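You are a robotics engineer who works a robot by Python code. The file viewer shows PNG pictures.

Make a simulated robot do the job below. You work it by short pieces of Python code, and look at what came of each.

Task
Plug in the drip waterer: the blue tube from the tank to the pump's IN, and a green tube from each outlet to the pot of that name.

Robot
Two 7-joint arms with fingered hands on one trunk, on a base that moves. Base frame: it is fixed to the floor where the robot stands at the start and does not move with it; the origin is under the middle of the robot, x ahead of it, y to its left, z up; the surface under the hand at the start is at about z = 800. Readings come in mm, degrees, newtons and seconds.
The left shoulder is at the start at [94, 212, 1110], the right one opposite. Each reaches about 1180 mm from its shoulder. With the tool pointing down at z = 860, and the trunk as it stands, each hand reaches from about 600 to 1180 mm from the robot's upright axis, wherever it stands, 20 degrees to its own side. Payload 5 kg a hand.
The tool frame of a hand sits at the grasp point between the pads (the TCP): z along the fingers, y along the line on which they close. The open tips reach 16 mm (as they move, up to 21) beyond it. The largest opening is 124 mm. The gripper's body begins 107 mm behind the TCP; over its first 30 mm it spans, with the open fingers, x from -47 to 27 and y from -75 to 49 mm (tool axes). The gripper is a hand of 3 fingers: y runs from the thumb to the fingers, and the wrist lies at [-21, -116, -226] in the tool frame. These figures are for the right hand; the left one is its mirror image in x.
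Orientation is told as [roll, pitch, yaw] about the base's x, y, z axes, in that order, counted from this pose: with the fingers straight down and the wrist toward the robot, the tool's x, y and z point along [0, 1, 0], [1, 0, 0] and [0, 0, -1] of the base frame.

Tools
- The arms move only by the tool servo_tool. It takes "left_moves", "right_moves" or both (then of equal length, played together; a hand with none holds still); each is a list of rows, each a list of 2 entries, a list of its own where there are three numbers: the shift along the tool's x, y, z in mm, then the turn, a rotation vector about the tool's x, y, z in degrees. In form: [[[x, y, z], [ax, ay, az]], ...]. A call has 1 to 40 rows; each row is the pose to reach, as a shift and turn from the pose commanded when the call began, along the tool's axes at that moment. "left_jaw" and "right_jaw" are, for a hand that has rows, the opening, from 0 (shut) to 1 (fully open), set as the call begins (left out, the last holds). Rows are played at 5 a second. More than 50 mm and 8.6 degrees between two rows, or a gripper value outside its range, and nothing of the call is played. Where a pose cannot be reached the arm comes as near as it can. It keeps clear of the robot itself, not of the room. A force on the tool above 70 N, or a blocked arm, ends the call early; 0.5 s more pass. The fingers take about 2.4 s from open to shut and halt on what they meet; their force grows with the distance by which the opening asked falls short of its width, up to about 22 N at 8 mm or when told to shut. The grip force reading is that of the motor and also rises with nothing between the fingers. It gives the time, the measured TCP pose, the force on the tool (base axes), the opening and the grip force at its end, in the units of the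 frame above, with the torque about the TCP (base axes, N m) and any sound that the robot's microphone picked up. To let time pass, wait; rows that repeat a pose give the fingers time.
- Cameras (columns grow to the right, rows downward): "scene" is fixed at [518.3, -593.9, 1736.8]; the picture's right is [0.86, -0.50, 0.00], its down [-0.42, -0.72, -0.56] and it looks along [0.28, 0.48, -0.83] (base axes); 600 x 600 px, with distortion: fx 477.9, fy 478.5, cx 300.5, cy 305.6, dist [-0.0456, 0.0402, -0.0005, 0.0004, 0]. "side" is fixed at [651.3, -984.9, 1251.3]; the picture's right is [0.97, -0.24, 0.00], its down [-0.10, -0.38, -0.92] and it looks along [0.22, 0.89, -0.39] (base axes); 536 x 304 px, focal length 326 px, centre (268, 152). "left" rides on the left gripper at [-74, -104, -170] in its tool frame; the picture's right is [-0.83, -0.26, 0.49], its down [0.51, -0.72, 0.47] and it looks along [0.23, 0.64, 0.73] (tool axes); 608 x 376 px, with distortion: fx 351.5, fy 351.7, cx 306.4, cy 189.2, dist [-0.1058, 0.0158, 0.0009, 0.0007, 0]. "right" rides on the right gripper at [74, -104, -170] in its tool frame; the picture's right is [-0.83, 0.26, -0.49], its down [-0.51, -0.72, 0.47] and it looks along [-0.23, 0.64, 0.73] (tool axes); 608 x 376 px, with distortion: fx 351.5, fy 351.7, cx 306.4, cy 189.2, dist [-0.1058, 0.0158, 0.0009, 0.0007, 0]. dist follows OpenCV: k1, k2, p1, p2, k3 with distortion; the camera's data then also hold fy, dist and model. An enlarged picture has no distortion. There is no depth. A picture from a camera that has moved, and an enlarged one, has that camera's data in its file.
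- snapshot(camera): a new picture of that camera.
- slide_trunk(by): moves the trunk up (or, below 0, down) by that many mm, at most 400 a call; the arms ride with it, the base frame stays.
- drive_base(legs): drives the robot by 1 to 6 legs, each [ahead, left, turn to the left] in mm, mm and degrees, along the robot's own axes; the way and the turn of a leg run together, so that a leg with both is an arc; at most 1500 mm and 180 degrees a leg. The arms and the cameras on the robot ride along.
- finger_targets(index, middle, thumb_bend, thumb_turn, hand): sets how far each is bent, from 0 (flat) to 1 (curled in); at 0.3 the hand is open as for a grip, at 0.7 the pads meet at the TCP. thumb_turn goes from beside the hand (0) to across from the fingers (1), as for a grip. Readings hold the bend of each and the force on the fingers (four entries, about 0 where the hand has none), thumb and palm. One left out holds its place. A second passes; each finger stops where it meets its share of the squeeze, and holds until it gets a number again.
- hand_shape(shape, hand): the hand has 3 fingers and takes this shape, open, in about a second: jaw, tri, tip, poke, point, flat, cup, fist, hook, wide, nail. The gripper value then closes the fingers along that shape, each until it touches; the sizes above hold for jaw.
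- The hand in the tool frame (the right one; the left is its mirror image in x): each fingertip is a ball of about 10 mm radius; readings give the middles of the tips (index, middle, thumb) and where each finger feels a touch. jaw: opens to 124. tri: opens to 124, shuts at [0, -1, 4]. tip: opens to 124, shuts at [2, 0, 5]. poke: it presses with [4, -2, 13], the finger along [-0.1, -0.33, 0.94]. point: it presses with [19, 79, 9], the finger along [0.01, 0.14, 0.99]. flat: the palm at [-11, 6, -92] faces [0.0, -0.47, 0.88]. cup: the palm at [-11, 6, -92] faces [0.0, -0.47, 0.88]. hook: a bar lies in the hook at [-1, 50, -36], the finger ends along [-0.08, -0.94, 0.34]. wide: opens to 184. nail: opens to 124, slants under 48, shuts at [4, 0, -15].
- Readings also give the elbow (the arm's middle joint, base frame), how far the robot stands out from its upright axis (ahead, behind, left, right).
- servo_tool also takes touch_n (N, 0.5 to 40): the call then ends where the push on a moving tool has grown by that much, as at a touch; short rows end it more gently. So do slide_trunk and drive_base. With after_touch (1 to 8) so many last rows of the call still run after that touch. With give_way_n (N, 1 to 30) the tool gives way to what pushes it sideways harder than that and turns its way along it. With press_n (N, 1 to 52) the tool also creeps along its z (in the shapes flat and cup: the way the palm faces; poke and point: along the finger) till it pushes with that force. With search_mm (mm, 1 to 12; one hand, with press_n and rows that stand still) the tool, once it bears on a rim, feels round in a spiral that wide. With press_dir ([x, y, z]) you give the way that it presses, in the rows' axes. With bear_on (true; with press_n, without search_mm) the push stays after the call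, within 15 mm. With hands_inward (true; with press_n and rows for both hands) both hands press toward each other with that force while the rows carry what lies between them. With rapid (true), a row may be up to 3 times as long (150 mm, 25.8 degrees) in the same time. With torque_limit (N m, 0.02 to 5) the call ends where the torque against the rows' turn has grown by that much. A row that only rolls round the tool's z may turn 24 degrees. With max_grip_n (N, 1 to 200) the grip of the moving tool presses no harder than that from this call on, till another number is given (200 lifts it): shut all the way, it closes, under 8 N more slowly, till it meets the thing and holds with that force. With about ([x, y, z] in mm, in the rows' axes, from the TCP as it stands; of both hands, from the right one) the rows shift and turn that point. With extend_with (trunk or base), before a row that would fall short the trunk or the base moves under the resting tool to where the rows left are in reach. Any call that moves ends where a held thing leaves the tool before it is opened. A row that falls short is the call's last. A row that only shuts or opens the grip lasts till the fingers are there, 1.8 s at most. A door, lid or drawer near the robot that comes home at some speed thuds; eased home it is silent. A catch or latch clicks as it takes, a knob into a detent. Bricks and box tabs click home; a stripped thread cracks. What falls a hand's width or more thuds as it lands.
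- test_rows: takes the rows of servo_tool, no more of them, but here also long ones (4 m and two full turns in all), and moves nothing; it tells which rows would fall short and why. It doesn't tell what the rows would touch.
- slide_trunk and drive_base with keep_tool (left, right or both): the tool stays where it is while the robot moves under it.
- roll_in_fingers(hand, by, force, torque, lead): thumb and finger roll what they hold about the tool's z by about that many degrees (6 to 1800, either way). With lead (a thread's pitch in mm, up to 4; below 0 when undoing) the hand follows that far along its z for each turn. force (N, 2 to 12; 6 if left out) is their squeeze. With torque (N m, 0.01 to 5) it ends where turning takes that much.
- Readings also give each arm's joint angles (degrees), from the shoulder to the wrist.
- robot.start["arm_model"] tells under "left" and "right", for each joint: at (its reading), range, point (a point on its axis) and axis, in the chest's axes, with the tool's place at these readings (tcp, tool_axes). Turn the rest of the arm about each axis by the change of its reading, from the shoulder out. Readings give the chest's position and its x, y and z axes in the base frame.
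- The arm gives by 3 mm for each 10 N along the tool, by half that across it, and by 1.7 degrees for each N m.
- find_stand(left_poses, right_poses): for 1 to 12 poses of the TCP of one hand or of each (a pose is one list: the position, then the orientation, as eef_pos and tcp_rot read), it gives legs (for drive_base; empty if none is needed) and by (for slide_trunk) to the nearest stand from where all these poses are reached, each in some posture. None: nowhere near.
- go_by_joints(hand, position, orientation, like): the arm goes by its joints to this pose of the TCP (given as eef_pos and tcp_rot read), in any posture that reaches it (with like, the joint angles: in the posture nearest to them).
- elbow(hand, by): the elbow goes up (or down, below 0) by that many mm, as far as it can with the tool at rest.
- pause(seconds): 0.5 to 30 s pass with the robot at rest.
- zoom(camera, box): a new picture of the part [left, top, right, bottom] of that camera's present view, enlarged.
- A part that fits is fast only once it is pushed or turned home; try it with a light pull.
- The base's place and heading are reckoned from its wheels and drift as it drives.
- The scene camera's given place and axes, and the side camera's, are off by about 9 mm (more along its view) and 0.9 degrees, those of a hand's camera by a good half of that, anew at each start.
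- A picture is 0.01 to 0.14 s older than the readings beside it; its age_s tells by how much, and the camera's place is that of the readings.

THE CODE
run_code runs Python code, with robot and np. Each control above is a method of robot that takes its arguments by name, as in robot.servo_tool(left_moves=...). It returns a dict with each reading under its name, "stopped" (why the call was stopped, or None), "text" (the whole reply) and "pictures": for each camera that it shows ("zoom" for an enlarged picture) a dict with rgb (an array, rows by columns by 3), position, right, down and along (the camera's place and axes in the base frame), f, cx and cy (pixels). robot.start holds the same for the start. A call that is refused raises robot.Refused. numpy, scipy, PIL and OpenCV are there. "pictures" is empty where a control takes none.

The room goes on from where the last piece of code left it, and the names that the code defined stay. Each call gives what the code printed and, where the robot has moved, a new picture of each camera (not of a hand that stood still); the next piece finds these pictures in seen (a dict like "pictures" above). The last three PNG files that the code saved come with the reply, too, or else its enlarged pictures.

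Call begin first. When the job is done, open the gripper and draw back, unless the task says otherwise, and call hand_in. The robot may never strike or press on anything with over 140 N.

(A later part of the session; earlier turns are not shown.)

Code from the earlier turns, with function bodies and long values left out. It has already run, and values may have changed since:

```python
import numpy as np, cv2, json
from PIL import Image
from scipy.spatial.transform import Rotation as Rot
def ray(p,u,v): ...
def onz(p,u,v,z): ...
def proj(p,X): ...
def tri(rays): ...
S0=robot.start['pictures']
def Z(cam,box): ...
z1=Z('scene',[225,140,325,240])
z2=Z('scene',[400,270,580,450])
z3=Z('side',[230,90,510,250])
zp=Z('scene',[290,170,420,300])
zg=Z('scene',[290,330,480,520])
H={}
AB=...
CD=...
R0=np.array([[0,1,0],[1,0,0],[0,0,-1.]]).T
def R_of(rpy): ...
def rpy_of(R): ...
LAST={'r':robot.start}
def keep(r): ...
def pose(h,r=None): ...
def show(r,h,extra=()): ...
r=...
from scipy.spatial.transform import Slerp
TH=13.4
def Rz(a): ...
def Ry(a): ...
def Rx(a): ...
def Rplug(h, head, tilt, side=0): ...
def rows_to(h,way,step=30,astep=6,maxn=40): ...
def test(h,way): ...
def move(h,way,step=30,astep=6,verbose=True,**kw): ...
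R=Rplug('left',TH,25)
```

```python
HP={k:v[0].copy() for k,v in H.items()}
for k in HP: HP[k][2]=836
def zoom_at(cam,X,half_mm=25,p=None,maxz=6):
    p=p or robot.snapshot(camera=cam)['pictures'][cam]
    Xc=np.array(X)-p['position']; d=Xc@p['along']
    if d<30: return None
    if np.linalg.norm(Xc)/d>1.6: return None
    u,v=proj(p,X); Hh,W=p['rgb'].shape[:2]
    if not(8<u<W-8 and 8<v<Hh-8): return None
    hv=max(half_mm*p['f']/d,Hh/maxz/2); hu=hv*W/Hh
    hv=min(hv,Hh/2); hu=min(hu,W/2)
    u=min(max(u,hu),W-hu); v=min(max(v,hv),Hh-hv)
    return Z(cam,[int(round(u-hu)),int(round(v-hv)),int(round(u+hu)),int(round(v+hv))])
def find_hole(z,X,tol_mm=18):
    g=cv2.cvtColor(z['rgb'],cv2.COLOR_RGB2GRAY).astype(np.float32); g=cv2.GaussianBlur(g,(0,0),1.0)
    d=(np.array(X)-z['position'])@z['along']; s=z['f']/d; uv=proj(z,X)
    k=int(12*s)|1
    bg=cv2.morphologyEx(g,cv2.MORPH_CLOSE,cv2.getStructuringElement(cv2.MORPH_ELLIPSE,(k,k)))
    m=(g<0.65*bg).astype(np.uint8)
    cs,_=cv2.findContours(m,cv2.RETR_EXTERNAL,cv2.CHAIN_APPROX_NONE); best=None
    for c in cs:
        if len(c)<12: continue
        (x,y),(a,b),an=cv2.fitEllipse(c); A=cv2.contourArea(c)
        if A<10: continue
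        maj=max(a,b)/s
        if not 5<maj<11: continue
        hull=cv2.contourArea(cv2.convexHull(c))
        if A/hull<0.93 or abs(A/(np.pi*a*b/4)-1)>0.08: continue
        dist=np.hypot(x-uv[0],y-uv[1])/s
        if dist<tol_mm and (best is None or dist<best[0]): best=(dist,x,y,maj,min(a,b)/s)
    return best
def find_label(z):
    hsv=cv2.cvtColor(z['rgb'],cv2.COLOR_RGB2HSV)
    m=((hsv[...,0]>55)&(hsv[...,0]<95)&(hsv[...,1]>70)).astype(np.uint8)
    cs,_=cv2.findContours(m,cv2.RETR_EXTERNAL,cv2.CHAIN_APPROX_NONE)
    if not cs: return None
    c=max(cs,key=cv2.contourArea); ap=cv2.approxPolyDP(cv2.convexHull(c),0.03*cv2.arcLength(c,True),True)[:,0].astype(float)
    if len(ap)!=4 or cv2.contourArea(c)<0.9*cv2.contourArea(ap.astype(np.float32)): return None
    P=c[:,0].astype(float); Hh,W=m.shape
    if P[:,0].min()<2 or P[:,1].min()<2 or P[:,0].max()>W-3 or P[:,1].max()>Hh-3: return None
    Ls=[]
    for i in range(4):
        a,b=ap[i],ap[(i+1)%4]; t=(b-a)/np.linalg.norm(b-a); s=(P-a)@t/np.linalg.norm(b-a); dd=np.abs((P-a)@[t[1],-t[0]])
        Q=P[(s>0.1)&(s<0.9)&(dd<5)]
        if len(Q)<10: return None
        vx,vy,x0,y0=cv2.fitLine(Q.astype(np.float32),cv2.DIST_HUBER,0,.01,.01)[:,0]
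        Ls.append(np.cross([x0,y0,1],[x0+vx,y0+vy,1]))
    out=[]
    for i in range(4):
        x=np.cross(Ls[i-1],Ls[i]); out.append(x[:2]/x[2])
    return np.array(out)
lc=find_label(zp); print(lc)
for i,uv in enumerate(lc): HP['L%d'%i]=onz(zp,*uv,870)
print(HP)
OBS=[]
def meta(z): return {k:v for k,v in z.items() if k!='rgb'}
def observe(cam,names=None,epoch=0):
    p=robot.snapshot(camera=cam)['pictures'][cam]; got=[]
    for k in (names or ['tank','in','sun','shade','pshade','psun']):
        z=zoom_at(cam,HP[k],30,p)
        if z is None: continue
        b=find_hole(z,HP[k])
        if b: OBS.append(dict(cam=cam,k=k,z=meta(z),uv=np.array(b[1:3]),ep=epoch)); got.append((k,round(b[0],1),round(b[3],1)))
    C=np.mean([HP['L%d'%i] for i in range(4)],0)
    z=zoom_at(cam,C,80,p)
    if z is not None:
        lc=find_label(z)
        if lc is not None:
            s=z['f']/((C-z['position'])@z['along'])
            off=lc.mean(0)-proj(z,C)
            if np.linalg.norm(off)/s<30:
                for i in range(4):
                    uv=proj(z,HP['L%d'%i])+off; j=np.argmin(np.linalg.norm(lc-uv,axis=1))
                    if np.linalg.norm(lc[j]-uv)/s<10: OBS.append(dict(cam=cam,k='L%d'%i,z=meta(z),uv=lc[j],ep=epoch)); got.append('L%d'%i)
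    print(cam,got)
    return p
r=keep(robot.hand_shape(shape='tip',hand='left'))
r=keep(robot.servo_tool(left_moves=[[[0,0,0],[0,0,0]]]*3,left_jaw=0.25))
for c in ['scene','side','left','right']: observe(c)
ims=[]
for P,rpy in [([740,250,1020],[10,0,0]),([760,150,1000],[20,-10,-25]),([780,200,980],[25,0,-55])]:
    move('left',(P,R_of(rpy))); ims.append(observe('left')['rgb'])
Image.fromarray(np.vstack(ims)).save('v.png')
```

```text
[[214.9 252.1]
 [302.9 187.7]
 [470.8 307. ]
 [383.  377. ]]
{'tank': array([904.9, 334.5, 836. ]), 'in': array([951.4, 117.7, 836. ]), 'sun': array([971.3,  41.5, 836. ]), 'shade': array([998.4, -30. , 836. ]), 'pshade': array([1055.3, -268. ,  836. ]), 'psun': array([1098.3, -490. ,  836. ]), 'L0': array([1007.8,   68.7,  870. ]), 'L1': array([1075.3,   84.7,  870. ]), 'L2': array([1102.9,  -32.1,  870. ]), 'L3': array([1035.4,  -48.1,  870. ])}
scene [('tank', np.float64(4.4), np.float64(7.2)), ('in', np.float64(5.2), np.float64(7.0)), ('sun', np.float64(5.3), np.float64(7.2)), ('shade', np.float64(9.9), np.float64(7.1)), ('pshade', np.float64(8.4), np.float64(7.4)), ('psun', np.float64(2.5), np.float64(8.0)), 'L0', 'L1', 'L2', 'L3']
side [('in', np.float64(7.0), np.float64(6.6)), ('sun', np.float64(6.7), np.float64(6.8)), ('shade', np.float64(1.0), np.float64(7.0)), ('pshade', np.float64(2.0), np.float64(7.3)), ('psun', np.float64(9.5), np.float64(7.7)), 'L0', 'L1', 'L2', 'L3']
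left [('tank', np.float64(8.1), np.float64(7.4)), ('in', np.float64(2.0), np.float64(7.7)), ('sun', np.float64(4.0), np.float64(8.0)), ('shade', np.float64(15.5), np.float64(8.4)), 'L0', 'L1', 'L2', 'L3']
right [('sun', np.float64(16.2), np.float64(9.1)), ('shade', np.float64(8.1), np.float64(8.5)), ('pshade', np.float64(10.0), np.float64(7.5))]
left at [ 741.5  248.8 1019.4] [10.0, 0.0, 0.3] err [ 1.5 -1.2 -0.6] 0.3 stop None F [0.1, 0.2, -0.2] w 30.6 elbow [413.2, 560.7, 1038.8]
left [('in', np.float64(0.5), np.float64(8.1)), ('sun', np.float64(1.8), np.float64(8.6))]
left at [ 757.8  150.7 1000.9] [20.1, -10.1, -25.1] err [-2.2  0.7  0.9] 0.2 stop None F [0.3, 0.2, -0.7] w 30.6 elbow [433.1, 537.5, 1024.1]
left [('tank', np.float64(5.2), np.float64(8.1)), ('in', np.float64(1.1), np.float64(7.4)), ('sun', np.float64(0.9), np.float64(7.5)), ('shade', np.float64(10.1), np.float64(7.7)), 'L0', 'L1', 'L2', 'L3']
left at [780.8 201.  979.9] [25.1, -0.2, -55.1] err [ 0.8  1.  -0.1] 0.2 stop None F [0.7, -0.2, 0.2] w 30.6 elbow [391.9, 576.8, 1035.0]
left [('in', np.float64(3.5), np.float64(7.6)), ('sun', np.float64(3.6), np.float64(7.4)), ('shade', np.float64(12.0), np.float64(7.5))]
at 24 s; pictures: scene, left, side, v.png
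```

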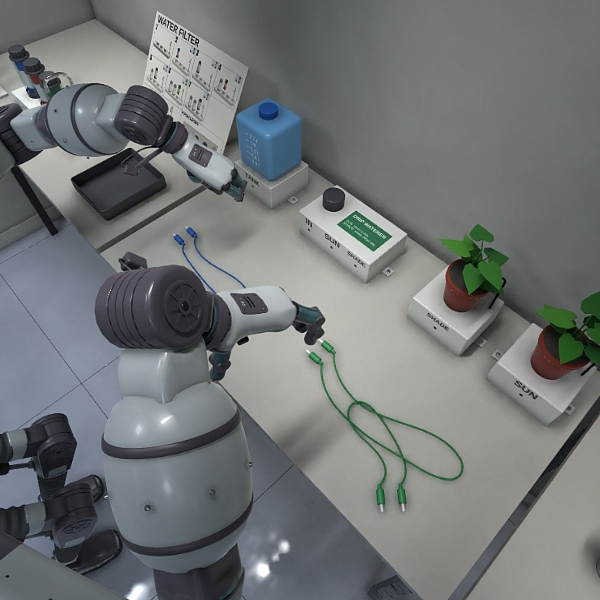

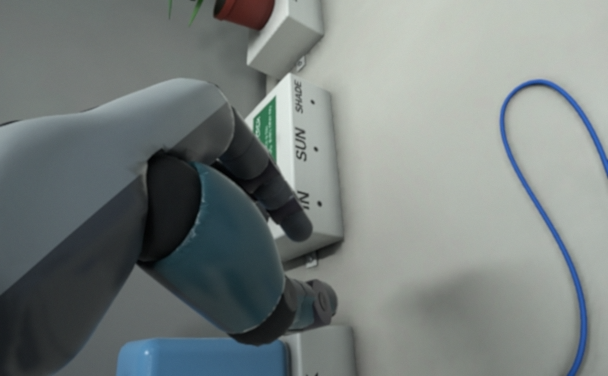

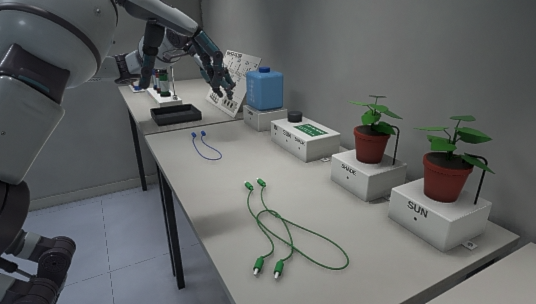

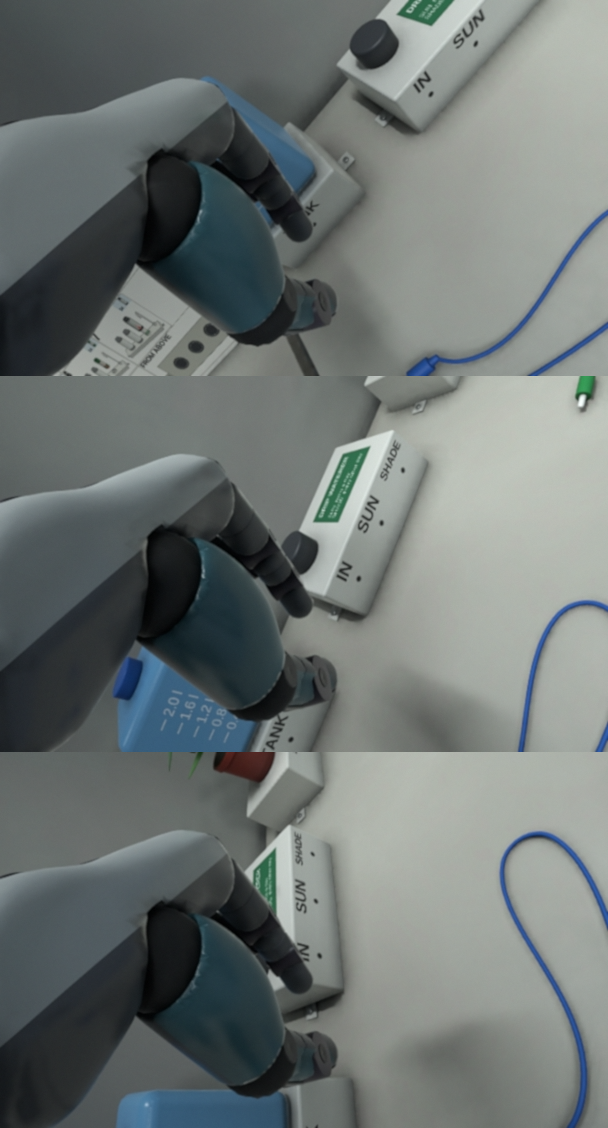

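```python
ims=[]
for P,rpy in [([780,400,950],[25,0,-70]),([780,330,920],[25,-15,-45]),([740,360,960],[15,-10,-10]),([720,330,960],[0,-20,15]),([820,150,950],[5,-15,-15]),([850,130,920],[25,0,-76]),([800,260,1000],[10,-25,-50])]:
    t=test('left',[(P,R_of(rpy))])
    if 'every row' not in t: print('skip',P,t); continue
    move('left',(P,R_of(rpy))); ims.append(cv2.resize(observe('left')['rgb'],(405,250)))
while len(ims)%2: ims.append(ims[0]*0)
Image.fromarray(np.vstack([np.hstack(ims[i:i+2]) for i in range(0,len(ims),2)])).save('v.png')
```

```text
left at [779.5 399.9 947.7] [24.9, 0.0, -70.0] err [-0.5 -0.1 -2.3] 0.1 stop None F [-0.3, -0.3, 0.1] w 30.6 elbow [274.1, 650.2, 1047.2]
left [('tank', np.float64(7.4), np.float64(7.6)), ('in', np.float64(3.2), np.float64(7.3)), ('sun', np.float64(3.4), np.float64(7.1)), 'L0', 'L2', 'L3']
left at [780.  329.  920.7] [24.9, -14.8, -44.9] err [ 0.  -1.   0.7] 0.2 stop None F [-0.1, -0.2, -0.1] w 30.6 elbow [260.6, 654.9, 1027.3]
left [('tank', np.float64(4.1), np.float64(7.8)), ('in', np.float64(0.9), np.float64(7.4)), ('sun', np.float64(1.4), np.float64(7.4)), ('shade', np.float64(12.4), np.float64(7.6)), 'L0', 'L1', 'L2', 'L3']
left at [739.2 361.6 960.6] [14.8, -9.9, -10.1] err [-0.8  1.6  0.6] 0.3 stop None F [0.1, -0.5, 0.8] w 30.6 elbow [279.2, 647.5, 1034.1]
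left [('tank', np.float64(6.5), np.float64(7.6)), ('in', np.float64(2.4), np.float64(8.4))]
left at [720.6 330.3 960.3] [-0.3, -20.5, 15.1] err [0.6 0.3 0.3] 0.6 stop None F [-0.1, 1.1, -0.6] w 30.6 elbow [277.2, 643.1, 1009.1]
left [('tank', np.float64(3.6), np.float64(7.7)), ('in', np.float64(2.4), np.float64(8.9))]
left at [822.3 148.3 947.9] [5.3, -14.4, -14.8] err [ 2.3 -1.7 -2.1] 0.7 stop None F [0.0, -0.6, 0.2] w 30.6 elbow [426.1, 534.3, 985.1]
left [('in', np.float64(1.7), np.float64(7.5)), ('sun', np.float64(1.9), np.float64(7.5)), ('shade', np.float64(10.6), np.float64(7.8)), 'L0', 'L1', 'L2', 'L3']
left at [849.3 131.4 921.3] [25.3, -0.3, -76.2] err [-0.7  1.4  1.3] 0.5 stop None F [0.7, -0.6, 0.2] w 30.6 elbow [444.5, 525.7, 1011.8]
left [('pshade', np.float64(7.9), np.float64(7.4))]
left at [ 798.9  259.1 1000.6] [9.7, -24.9, -49.9] err [-1.1 -0.9  0.6] 0.3 stop None F [-0.5, -1.4, 0.0] w 30.6 elbow [306.2, 635.3, 1022.3]
left [('in', np.float64(1.5), np.float64(7.5)), ('sun', np.float64(2.0), np.float64(7.3)), ('shade', np.float64(11.8), np.float64(7.3)), ('pshade', np.float64(9.1), np.float64(6.9)), 'L0', 'L1', 'L2', 'L3']
at 38 s; pictures: scene, left, side, v.png
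```

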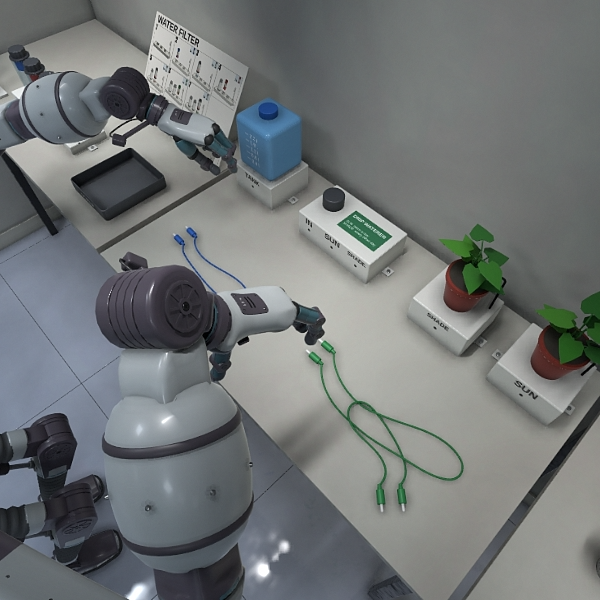

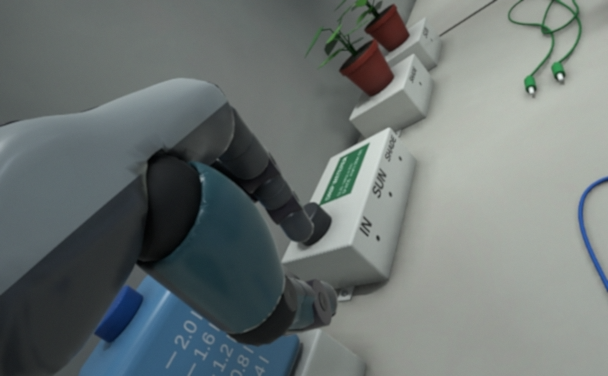

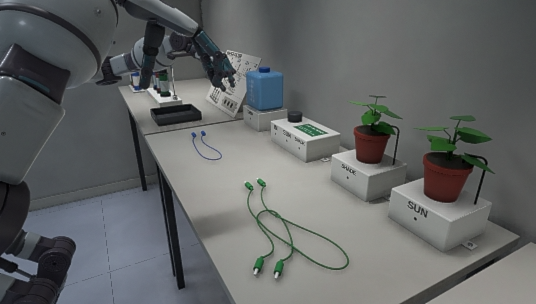

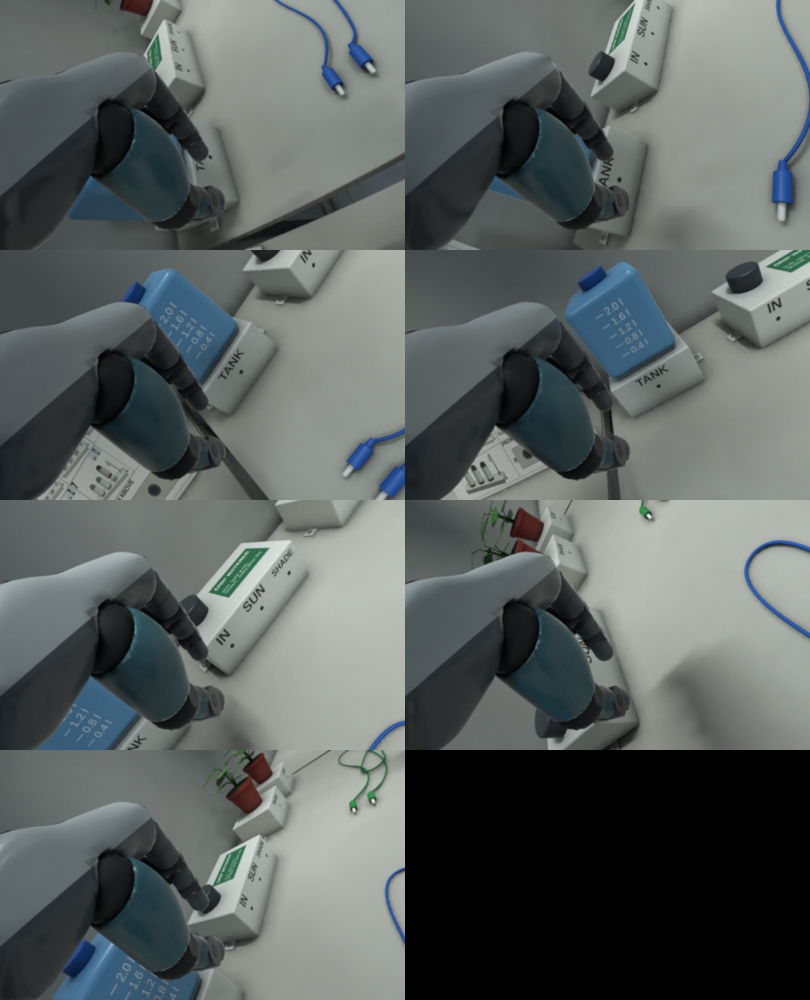

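```python
r=keep(robot.hand_shape(shape='tip',hand='right'))
r=keep(robot.servo_tool(right_moves=[[[0,0,0],[0,0,0]]]*3,right_jaw=0.25))
ims=[]
for P,rpy in [([760,-250,1020],[-5,-15,10]),([830,-400,980],[-15,-15,35]),([880,-470,960],[-25,-10,70]),([850,-560,970],[-10,-25,25]),([850,-330,950],[-10,-20,5]),([830,-200,960],[-20,-20,55]),([800,-100,960],[-5,-20,20]),([780,-100,1000],[-25,-20,75])]:
    t=test('right',[(P,R_of(rpy))])
    if 'every row' not in t: print('skip',P,t); continue
    move('right',(P,R_of(rpy))); ims.append(cv2.resize(observe('right')['rgb'],(405,250)))
while len(ims)%2: ims.append(ims[0]*0)
Image.fromarray(np.vstack([np.hstack(ims[i:i+2]) for i in range(0,len(ims),2)])).save('v.png')
from scipy.optimize import least_squares
CAMS=['left','right','scene','side']
def corr(z,c):
    A=np.array([z['right'],z['down'],z['along']]).T
    U,_,Vt=np.linalg.svd(A); A=U@Vt
    A2=A@Rot.from_rotvec(np.radians(c[3:])).as_matrix()
    q=dict(z); q['position']=np.array(z['position'])+A@c[:3]; q['right'],q['down'],q['along']=A2.T
    return q
def solveBA():
    names=list(HP)
    def res(x,det=False):
        C={c:x[6*i:6*i+6] for i,c in enumerate(CAMS)}; P={k:x[24+3*i:27+3*i] for i,k in enumerate(names)}
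        out=[]
        for o in OBS:
            q=corr(o['z'],C[o['cam']]); X=P[o['k']]; d=(X-q['position'])@q['along']
            out.append((proj(q,X)-o['uv'])*d/q['f'])
        if det: return np.array(out)
        pri=[C[c]/np.array([s]*3+[a]*3) for c,s,a in zip(CAMS,[4,4,7,7],[.4,.4,.7,.7])]
        return np.concatenate([np.array(out).ravel()/0.6]+pri)
    x0=np.concatenate([np.zeros(24)]+[HP[k] for k in names])
    s=least_squares(res,x0,loss='soft_l1',f_scale=2); x=s.x
    cov=np.linalg.inv(s.jac.T@s.jac); sd=np.sqrt(np.diag(cov))
    e=res(x,True)
    for i,c in enumerate(CAMS):
        m=[o['cam']==c for o in OBS]; print(c,np.round(x[6*i:6*i+6],2).tolist(),'sd',np.round(sd[6*i:6*i+6],2).tolist(),'rms',np.sqrt((e[m]**2).mean()).round(2),'max',np.abs(e[m]).max().round(2))
    for i,k in enumerate(names): print(k,x[24+3*i:27+3*i],sd[24+3*i:27+3*i])
    return {c:x[6*i:6*i+6] for i,c in enumerate(CAMS)},{k:x[24+3*i:27+3*i] for i,k in enumerate(names)}
CAL,HP=solveBA()
```

```text
right at [ 761.1 -251.3 1021.9] [-5.0, -15.0, 10.0] err [ 1.1 -1.3  1.9] 0.0 stop None F [0.0, 0.2, -0.4] w 29.5 elbow [353.8, -603.1, 1018.8]
right [('in', np.float64(17.3), np.float64(10.0)), ('sun', np.float64(14.8), np.float64(9.0)), ('shade', np.float64(7.5), np.float64(8.5)), ('pshade', np.float64(7.9), np.float64(7.6)), 'L0', 'L1', 'L2', 'L3']
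skip [830, -400, 980] right hand would fall short: row 2 (row 2: joint 7 at its end (1 is at the shoulder); short by 26.0 mm and 4.0 degrees; another posture of the arm reaches the last pose; with extend_with the robot looks for a place from which the rows are in reach)
right fingertips at the last pose, as now bent (base frame): [[852.0, -384.0, 981.0], [814.0, -407.0, 1035.0], [811.0, -413.0, 970.0]]
skip [880, -470, 960] right hand would fall short: row 2, 3 (row 2: joint 7 at its end (1 is at the shoulder); short by 64.0 mm and 15.0 degrees; another posture of the arm reaches the last pose; with extend_with the robot looks for a place from which the rows are in reach)
right fingertips at the last pose, as now bent (base frame): [[891.0, -445.0, 959.0], [864.0, -477.0, 1015.0], [873.0, -492.0, 952.0]]
skip [850, -560, 970] right hand would fall short: row 4 (row 4: joint 7 at its end (1 is at the shoulder); short by 78.0 mm and 4.0 degrees; another posture of the arm reaches the last pose; with extend_with the robot looks for a place from which the rows are in reach)
right fingertips at the last pose, as now bent (base frame): [[873.0, -548.0, 975.0], [826.0, -573.0, 1020.0], [831.0, -568.0, 956.0]]
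right at [ 850.3 -328.5  947.7] [-10.0, -20.2, 5.2] err [ 0.3  1.5 -2.3] 0.3 stop None F [0.1, -0.3, 0.1] w 29.5 elbow [341.3, -604.8, 994.4]
right [('shade', np.float64(10.9), np.float64(10.9)), ('pshade', np.float64(8.1), np.float64(7.9))]
right at [ 830.6 -201.4  960.3] [-20.0, -19.9, 54.8] err [ 0.6 -1.4  0.3] 0.2 stop None F [-0.4, -0.5, -0.1] w 29.5 elbow [351.2, -599.0, 1226.1]
right [('in', np.float64(16.0), np.float64(7.6)), ('sun', np.float64(14.1), np.float64(7.6)), ('shade', np.float64(9.3), np.float64(7.7)), ('pshade', np.float64(7.1), np.float64(8.2)), 'L0', 'L1', 'L2', 'L3']
right at [ 799.  -100.   959.8] [-5.0, -20.1, 20.1] err [-1.   0.  -0.2] 0.1 stop None F [-0.3, -0.3, 0.8] w 29.5 elbow [420.6, -550.8, 1197.9]
right [('in', np.float64(13.4), np.float64(8.3)), ('sun', np.float64(11.5), np.float64(7.9)), ('shade', np.float64(4.6), np.float64(7.7)), 'L0', 'L1', 'L2', 'L3']
skip [780, -100, 1000] right hand would fall short: row 3 (row 3: joint 1, 7 at its end (1 is at the shoulder); short by 5.0 mm and 6.0 degrees; another posture of the arm reaches the last pose; with extend_with the robot looks for a place from which the rows are in reach)
right fingertips at the last pose, as now bent (base frame): [[789.0, -74.0, 1005.0], [763.0, -118.0, 1054.0], [776.0, -121.0, 990.0]]
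left [1.12, 4.74, 0.89, 0.43, -0.57, -0.19] sd [0.8, 0.79, 0.66, 0.08, 0.07, 0.05] rms 0.7 max 2.78
right [-2.05, 2.76, 4.91, -0.57, -0.07, -0.28] sd [0.92, 0.96, 0.69, 0.09, 0.09, 0.06] rms 0.38 max 0.97
scene [-2.41, -8.06, 1.08, -0.17, -0.11, -0.78] sd [5.0, 5.9, 2.92, 0.28, 0.24, 0.16] rms 0.31 max 0.74
side [-2.92, -1.51, 3.43, -0.02, -0.24, 0.12] sd [4.2, 3.86, 3.83, 0.18, 0.21, 0.25] rms 0.27 max 0.63
tank [898.1 334.5 837. ] [0.7 0.4 0.8]
in [950.9 121.7 838.5] [0.4 0.4 0.6]
sun [970.4  44.3 838.9] [0.4 0.4 0.6]
shade [990.  -33.1 838.9] [0.4 0.4 0.6]
pshade [1048.8 -265.4  838.9] [0.7 0.5 0.7]
psun [1103.5 -477.8  838.1] [1.8 1.5 2.1]
L0 [1000.7   71.9  879.2] [0.4 0.4 0.6]
L1 [1066.5   88.1  879.3] [0.5 0.4 0.6]
L2 [1095.3  -26.5  879.6] [0.5 0.4 0.6]
L3 [1029.9  -42.7  879.3] [0.5 0.4 0.6]
at 50 s; pictures: scene, right, side, v.png
```

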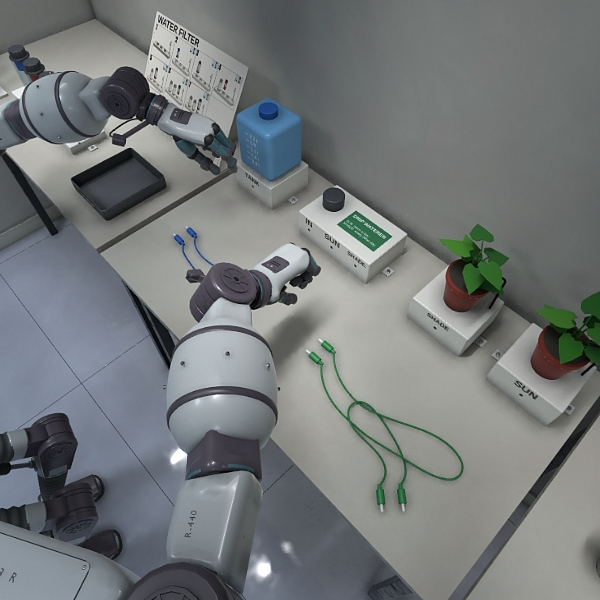

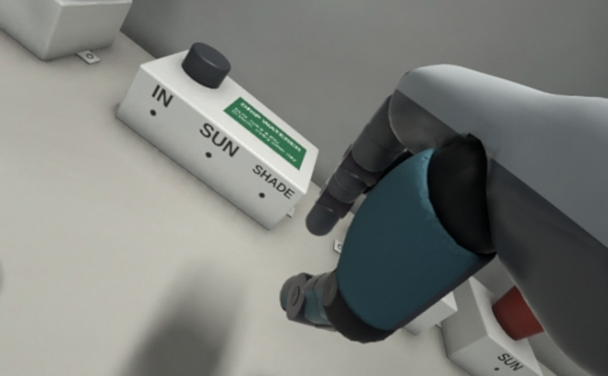

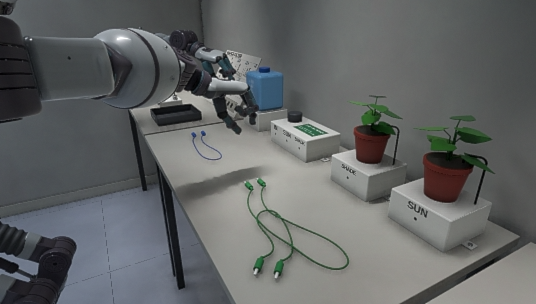

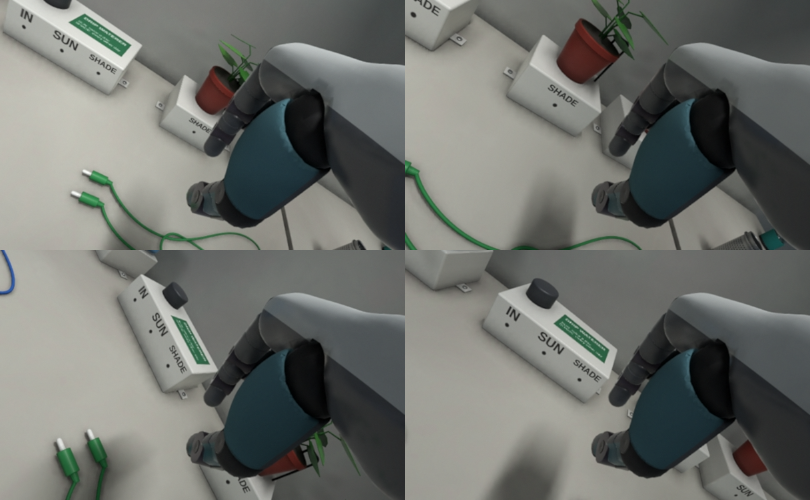

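```python
TH=14.15
N=np.array([np.cos(np.radians(TH)),np.sin(np.radians(TH)),0]); T=np.array([-N[1],N[0],0]); UP=np.array([0,0,1.])
move('right',([700,-300,1050],R_of([-5,-15,10])))
move('left',([700,300,900],Rplug('left',104,25)))
def cz(cam,X,half=40):
    p=robot.snapshot(camera=cam)['pictures'][cam]
    z=zoom_at(cam,X,half,p)
    return None if z is None else corr(z,CAL[cam])
def tile(ims,name='v.png',cols=2):
    ims=[i for i in ims if i is not None]
    w=max(i.shape[1] for i in ims); rows=[ims[i:i+cols] for i in range(0,len(ims),cols)]
    hs=[max(i.shape[0] for i in r) for r in rows]
    im=Image.new('RGB',(w*min(cols,len(ims)),sum(hs))); y=0
    for r,hh in zip(rows,hs):
        for j,i in enumerate(r): im.paste(Image.fromarray(i),(j*w,y))
        y+=hh
    im.save(name)
za=cz('left',[683,284,807],40); zb=cz('scene',[683,284,807],40); zc=cz('side',[683,284,807],40)
for n,z in zip('abc',(za,zb,zc)): Image.fromarray(z['rgb']).save(n+'.png')
```

```text
right at [ 700.9 -299.1 1051.6] [-5.1, -14.7, 9.8] err [0.9 0.9 1.6] 0.4 stop None F [0.0, -0.1, 0.9] w 29.5 elbow [247.8, -661.9, 1172.2]
left at [699.9 299.8 901.6] [24.8, -0.2, 14.1] err [-0.1 -0.2  1.6] 0.3 stop None F [-0.3, 0.6, -0.4] w 30.6 elbow [392.9, 574.3, 1011.0]
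at 55 s; pictures: scene, right, left, side, a.png, b.png, c.png
```

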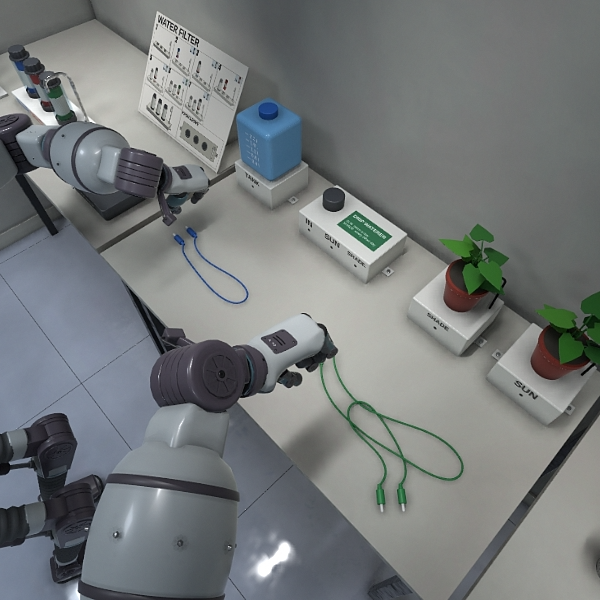

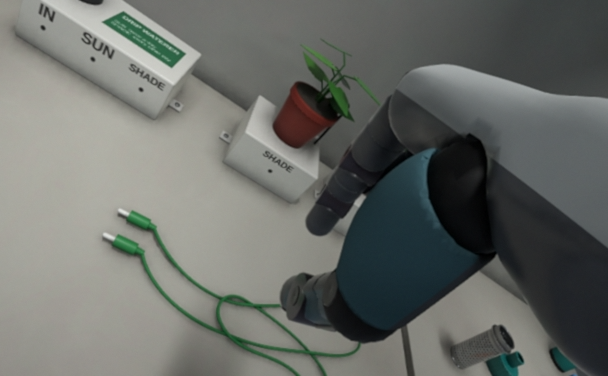

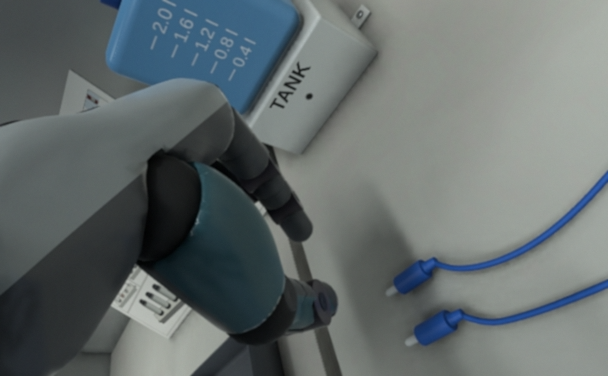

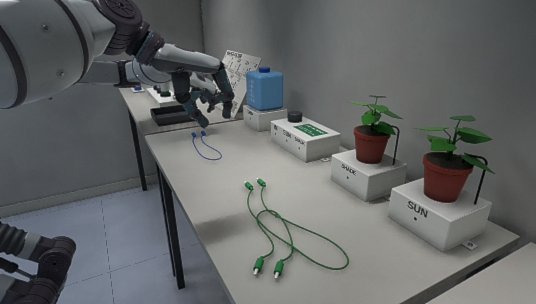

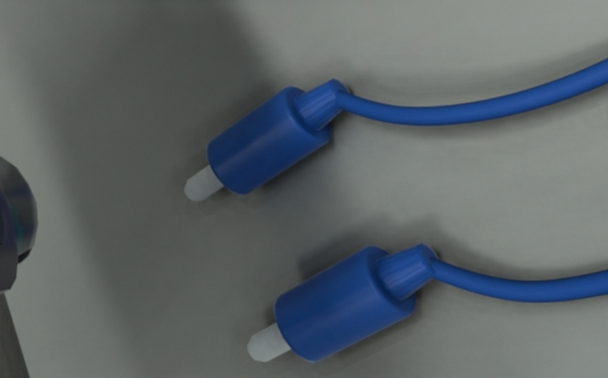

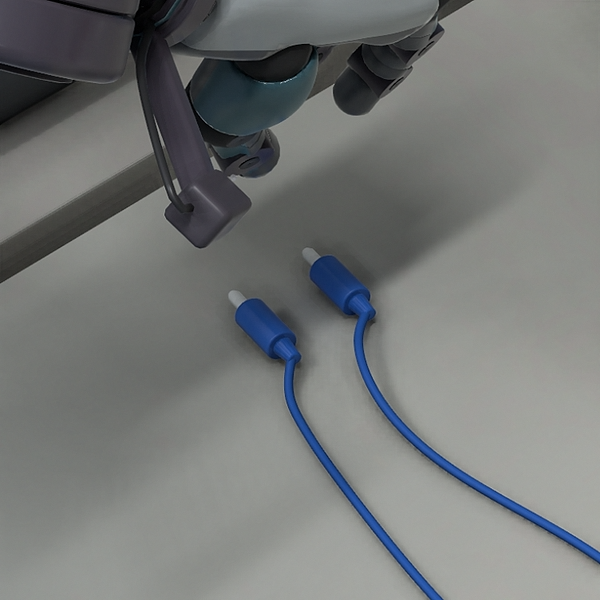

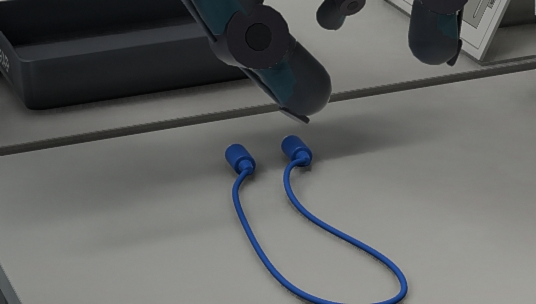

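```python
from scipy.ndimage import map_coordinates, distance_transform_edt as edt
def projN(p,X):
    X=np.atleast_2d(X)-p['position']; d=X@p['along']
    return np.c_[p['f']*(X@p['right'])/d+p['cx'],p.get('fy',p['f'])*(X@p['down'])/d+p['cy']]
def cmask(z,col):
    a=cv2.GaussianBlur(z['rgb'],(0,0),0.7).astype(float); s=a.sum(2)+15
    if col=='blue': return (a[...,2]-a[...,0])/s>0.16
    return (a[...,1]-np.maximum(a[...,0],a[...,2]))/s>0.075
def adir(h,e):
    h,e=np.radians([h,e]); return np.array([np.cos(h)*np.cos(e),np.sin(h)*np.cos(e),np.sin(e)])
def circ(C,a,r,n=40):
    u=np.cross(a,UP); u/=np.linalg.norm(u); v=np.cross(u,a); t=np.linspace(0,2*np.pi,n,endpoint=False)
    return C+r*(np.outer(np.cos(t),u)+np.outer(np.sin(t),v))
def sil(z,C0,C1,r0,r1,a,n=80):
    P=np.vstack([projN(z,circ(C0,a,r0)),projN(z,circ(C1,a,r1))])
    from scipy.spatial import ConvexHull
    Hh=P[ConvexHull(P).vertices]
    c=P.mean(0); ax=projN(z,C1)[0]-projN(z,C0)[0]; a0=np.arctan2(ax[1],ax[0])
    th=a0+np.linspace(0,2*np.pi,n,endpoint=False); D=np.c_[np.cos(th),np.sin(th)]
    E=np.roll(Hh,-1,0)-Hh; Nn=np.c_[E[:,1],-E[:,0]]; dd=((Hh-c)*Nn).sum(1); den=D@Nn.T
    t=np.where(den>1e-9,dd/np.where(den>1e-9,den,1),1e9).min(1)
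    return c+D*t[:,None]
DIM=dict(rb=8.,lb=28.,ls=14.,rs=3.,lr=10.)
def fit_plug(views,col,C,h,e=0,tips=None,free=False,fixz=None,fixe=None):
    # C: centre of body
    Ds=[]
    for z in views:
        m=cmask(z,col); Ds.append(np.where(m,0.5-edt(m),edt(~m)-0.5))
    def res(x):
        a=adir(x[3],x[4]); rb,lb,ls=(x[5:8] if free else (DIM['rb'],DIM['lb'],DIM['ls'])); out=[]
        for i,(z,D) in enumerate(zip(views,Ds)):
            s=z['f']/((x[:3]-z['position'])@z['along'])
            P=sil(z,x[:3]-a*lb/2,x[:3]+a*lb/2,rb,rb,a)
            out.append(map_coordinates(D,[P[:,1],P[:,0]],order=1,mode='nearest')/s)
            if tips and tips[i] is not None:
                out.append(np.tile((projN(z,x[:3]+a*(lb/2+ls-DIM['rs']))[0]-tips[i])/s,15))
        if fixz is not None: out.append(np.full(40,(x[2]-fixz)*0.5))
        if fixe is not None: out.append(np.full(40,(x[4]-fixe)*0.2))
        return np.concatenate(out)
    x=np.r_[C,h,e,[DIM['rb'],DIM['lb'],DIM['ls']] if free else []]
    for fs in (2,0.8,0.35):
        x=least_squares(res,x,loss='cauchy',f_scale=fs,x_scale=[1,1,1,3,3]+[1]*(len(x)-5),diff_step=None).x
    return x
def overlay(z,xs,pts=()):
    im=z['rgb'].copy()
    for x in xs:
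        a=adir(x[3],x[4]); rb,lb,ls=x[5:8] if len(x)>5 else (DIM['rb'],DIM['lb'],DIM['ls']); C=x[:3]
        for (s0,s1,r0,r1,c) in [(-lb/2,lb/2,rb,rb,(255,255,0)),(lb/2,lb/2+ls,DIM['rs'],DIM['rs'],(255,0,0)),(-lb/2-DIM['lr'],-lb/2,3.5,4.5,(255,0,255))]:
            for u,v in sil(z,C+a*s0,C+a*s1,r0,r1,a,50): cv2.circle(im,(int(round(u)),int(round(v))),1,c,-1)
    for X in pts:
        u,v=projN(z,X)[0]; cv2.drawMarker(im,(int(round(u)),int(round(v))),(0,255,255),cv2.MARKER_CROSS,12,1)
    return im
c1,_=tri([ray(za,345,305),ray(zb,264,327)]); c2,_=tri([ray(za,270,140),ray(zb,340,283)]); print(c1,c2)
x1=fit_plug([za,zb,zc],'blue',c1,104,0,tips=[np.array([264,347]),np.array([236,297]),None],free=True)
x2=fit_plug([za,zb,zc],'blue',c2,100,0,tips=[np.array([198,188]),np.array([310,255]),None],free=True)
print(x1,x2)
tile([overlay(z,[x1,x2]) for z in (za,zb,zc)])
```

```text
[655.2 281.  808.2] [694.9 294.  801.4]
[655.8 282.7 805.4 101.8   2.    6.8  26.1  13.1] [693.6 290.8 805.5 103.2  -0.7   6.9  26.6  14.3]
at 55 s; pictures: v.png
```

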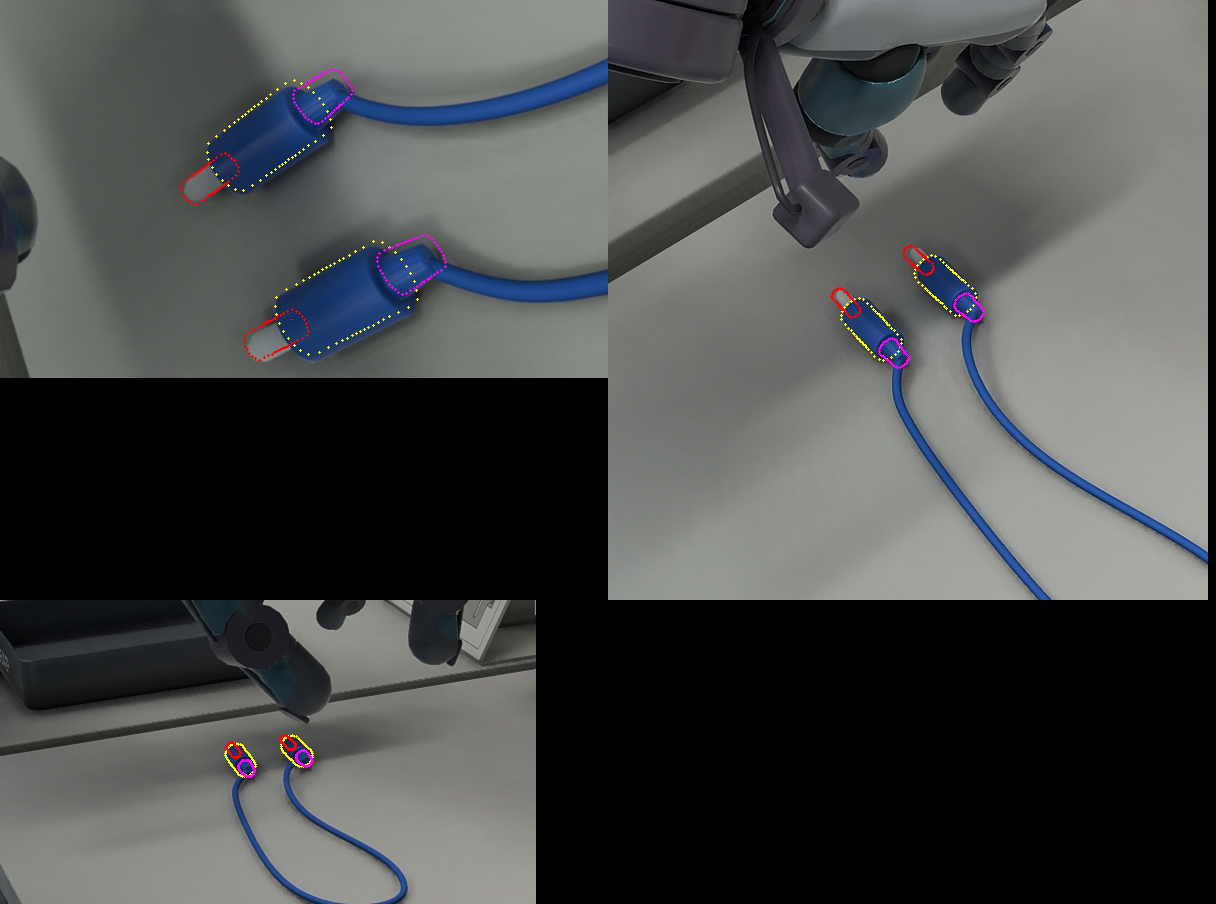

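```python
DIM.update(rb=6.9,lb=27.,ls=14.)
MID={'left':np.array([-1.5,-0.5,3.7]),'right':np.array([1.5,-0.5,3.7])}
def tips_w(h,r=None):
    r=r or LAST['r']; p,R=pose(h,r); return np.array([p+R@np.array(t) for t in r[h+'_fingertips']])
def fine(h,P,R,tol=0.7,n=3,**kw):
    for i in range(n):
        p,Rm=pose(h); ea=np.degrees(np.linalg.norm(Rot.from_matrix(Rm.T@R).as_rotvec()))
        if np.linalg.norm(p-P)<tol and ea<0.8: break
        move(h,(P,R),verbose=False,**kw)
    print('fine',pose(h)[0]-P)
def look(X,cams=('left','scene','side'),half=45):
    return [cz(c,X,half) for c in cams]
Rg=Rplug('left',103,25); G=x2[:3]-adir(103,0)*2.5
Pg=G-Rg@MID['left']
move('left',(Pg+[0,0,28],Rg),left_jaw=24/124); fine('left',Pg+[0,0,28],Rg)
show(LAST['r'],'left'); tw=tips_w('left'); print(tw,G)
V=look(G+[0,0,10]); tile([overlay(z,[x1,x2],tw[[0,2]]) for z in V])
```

```text
left at [695.3 286.6 836.5] [25.3, 0.2, 13.0] err [ 0.6 -1.7 -0.9] 0.4 stop None F [0.9, -0.2, 0.0] w 21.6 elbow [387.9, 571.2, 986.4]
left at [694.9 291.4 836.3] [25.1, -0.2, 13.1] err [ 0.2  3.1 -1.1] 0.2 stop None F [-0.2, -0.2, -0.6] w 22.7 elbow [385.8, 573.7, 989.0]
fine [0.4 0.7 1.2]
t 58.4 stopped None {'eef_pos': [695.1, 289.0, 838.6], 'tcp_rot': [25.3, 0.3, 13.1], 'ft_force': [-0.5, -0.7, 0.3], 'wrist_torque': [0.0, -0.01, 0.02], 'width': 22.7, 'gripper_force': 0.0, 'finger forces': [0.1, 0.0, 0.0, 0.0, 0.0, 0.0], 'fingertips': [[-2.9, 22.2, 5.2], [13.4, -4.2, -56.9], [0.2, -22.6, 3.7]]}
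[[716.8 293.6 832.5]
 [694.1 276.2 895.8]
 [672.7 285.6 835.5]] [694.2 288.3 805.5]
at 58 s; pictures: scene, left, side, v.png
```

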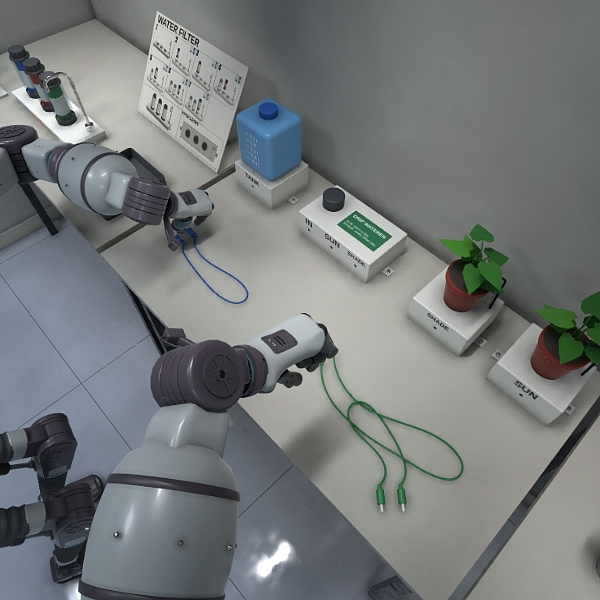

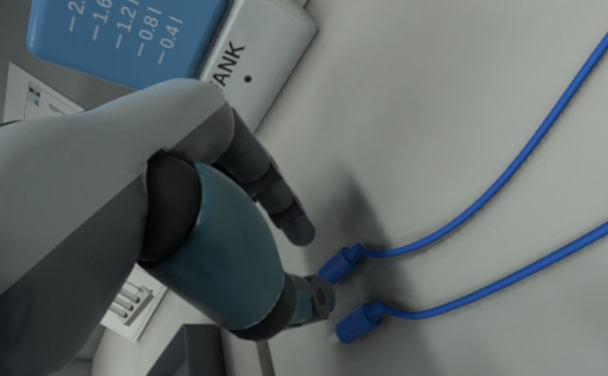

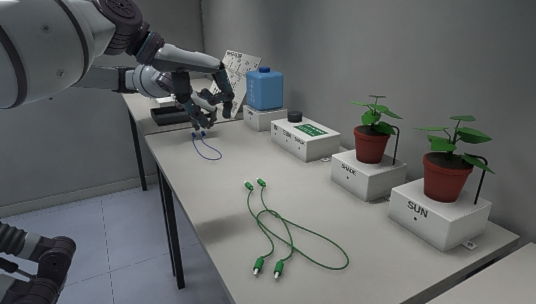

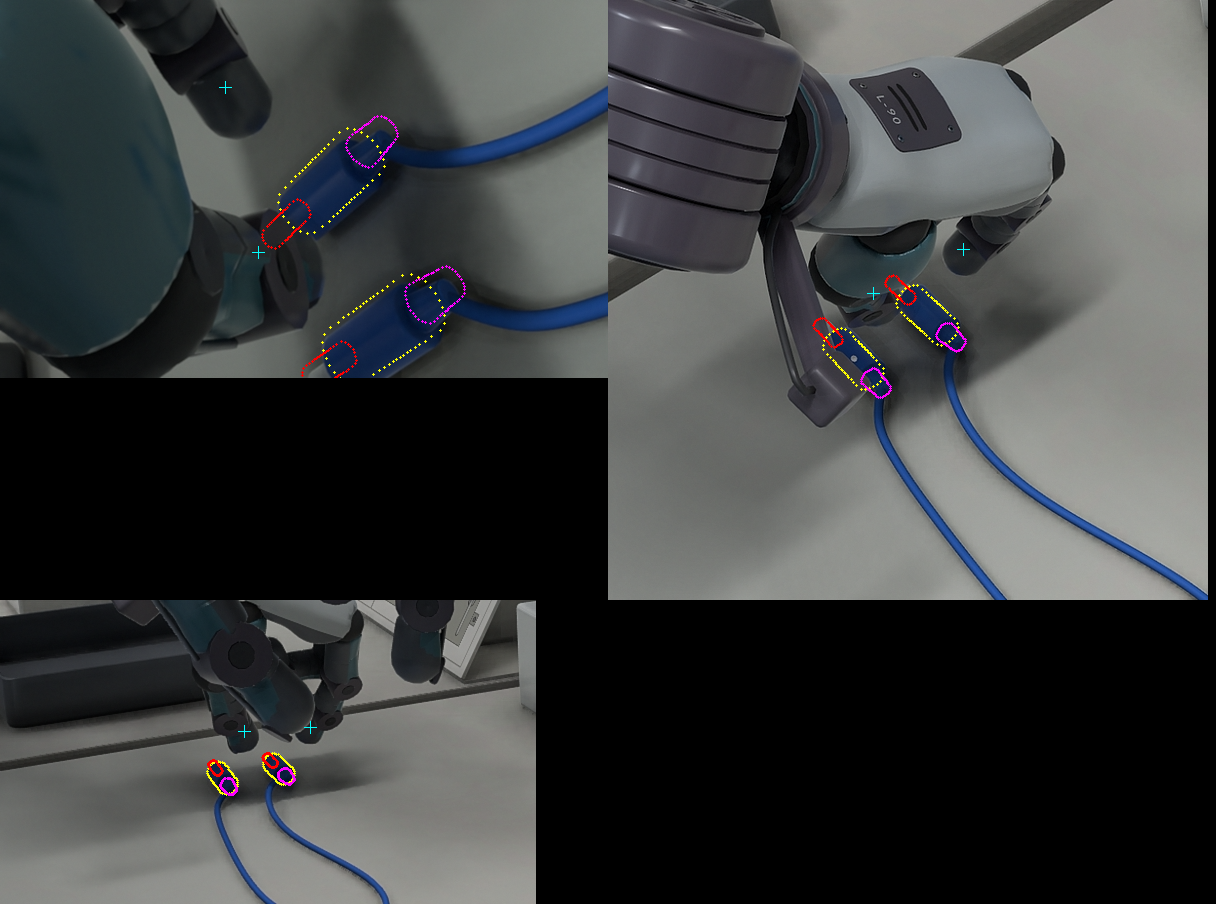

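```python
def rel(h,d,n=1,hold=1,rot=None,**kw):
    p,R=pose(h); dt=R.T@np.array(d,float); rv=np.zeros(3) if rot is None else R.T@np.array(rot,float)
    rows=[[(dt*i/n).tolist(),(rv*i/n).tolist()] for i in range(1,n+1)]
    rows+=[rows[-1]]*hold
    return keep(robot.servo_tool(**{h+'_moves':rows},**kw))
p00,R00=pose('left'); box=[200,50,302,113]
for d in [[0,0,0],[0,0,5],[0,0,-5],[0,3,0],[0,-3,0],[3,0,0],[-3,0,0],[0,0,20],[0,0,-20],[0,1,0],[0,1,0],[0,-2,0]]:
    r=rel('left',d); z=corr(Z('left',box),CAL['left']); b=find_hole(z,HP['tank'])
    s=z['f']/((HP['tank']-z['position'])@z['along'])
    print(d,pose('left')[0]-p00,r['left_tcp_rot'],'seen',np.array(b[1:3])/s,'seen-pred',(np.array(b[1:3])-proj(z,HP['tank']))/s)
```

```text
[0, 0, 0] [ 0.  -0.1  0.1] [25.3, 0.3, 13.0] seen [49.8 30.9] seen-pred [-1.2  3.4]
[0, 0, 5] [-0.4 -1.   4.3] [25.3, 0.3, 13.0] seen [53.8 33.1] seen-pred [-0.7  2.2]
[0, 0, -5] [-0.6 -1.3 -1.2] [25.3, 0.3, 13.0] seen [49.3 31. ] seen-pred [-1.   3.2]
[0, 3, 0] [-0.5  0.5  0. ] [25.3, 0.3, 13.0] seen [50.6 29.3] seen-pred [-0.9  3.1]
[0, -3, 0] [ 0.  -0.6 -1.3] [25.3, 0.3, 13.0] seen [49.8 30.9] seen-pred [-0.4  1.9]
[3, 0, 0] [ 2.6  0.  -0.2] [25.3, 0.3, 13.0] seen [49.4 33. ] seen-pred [-1.9  2.1]
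[-3, 0, 0] [-0.3  0.  -0.1] [25.3, 0.3, 13.0] seen [49.8 31.3] seen-pred [-2.6  1.5]
[0, 0, 20] [-0.1  0.3 19.9] [25.3, 0.3, 13.0] seen [69.5 39.5] seen-pred [-1.6  2.1]
[0, 0, -20] [0.4 0.2 0.5] [25.4, 0.3, 13.0] seen [50.3 30.5] seen-pred [-0.3  1.7]
[0, 1, 0] [0.5 0.3 0.5] [25.3, 0.3, 13.0] seen [50.5 30.7] seen-pred [-0.2  1.8]
[0, 1, 0] [ 0.1  2.9 -1.2] [25.3, 0.3, 13.0] seen [50.  29.1] seen-pred [-0.5  2.3]
[0, -2, 0] [ 0.1  0.5 -2.2] [25.3, 0.3, 13.0] seen [49.3 30.7] seen-pred [-0.4  1.9]
at 65 s; pictures: scene, side, 214_zoom.png, 216_zoom.png, 218_zoom.png
```

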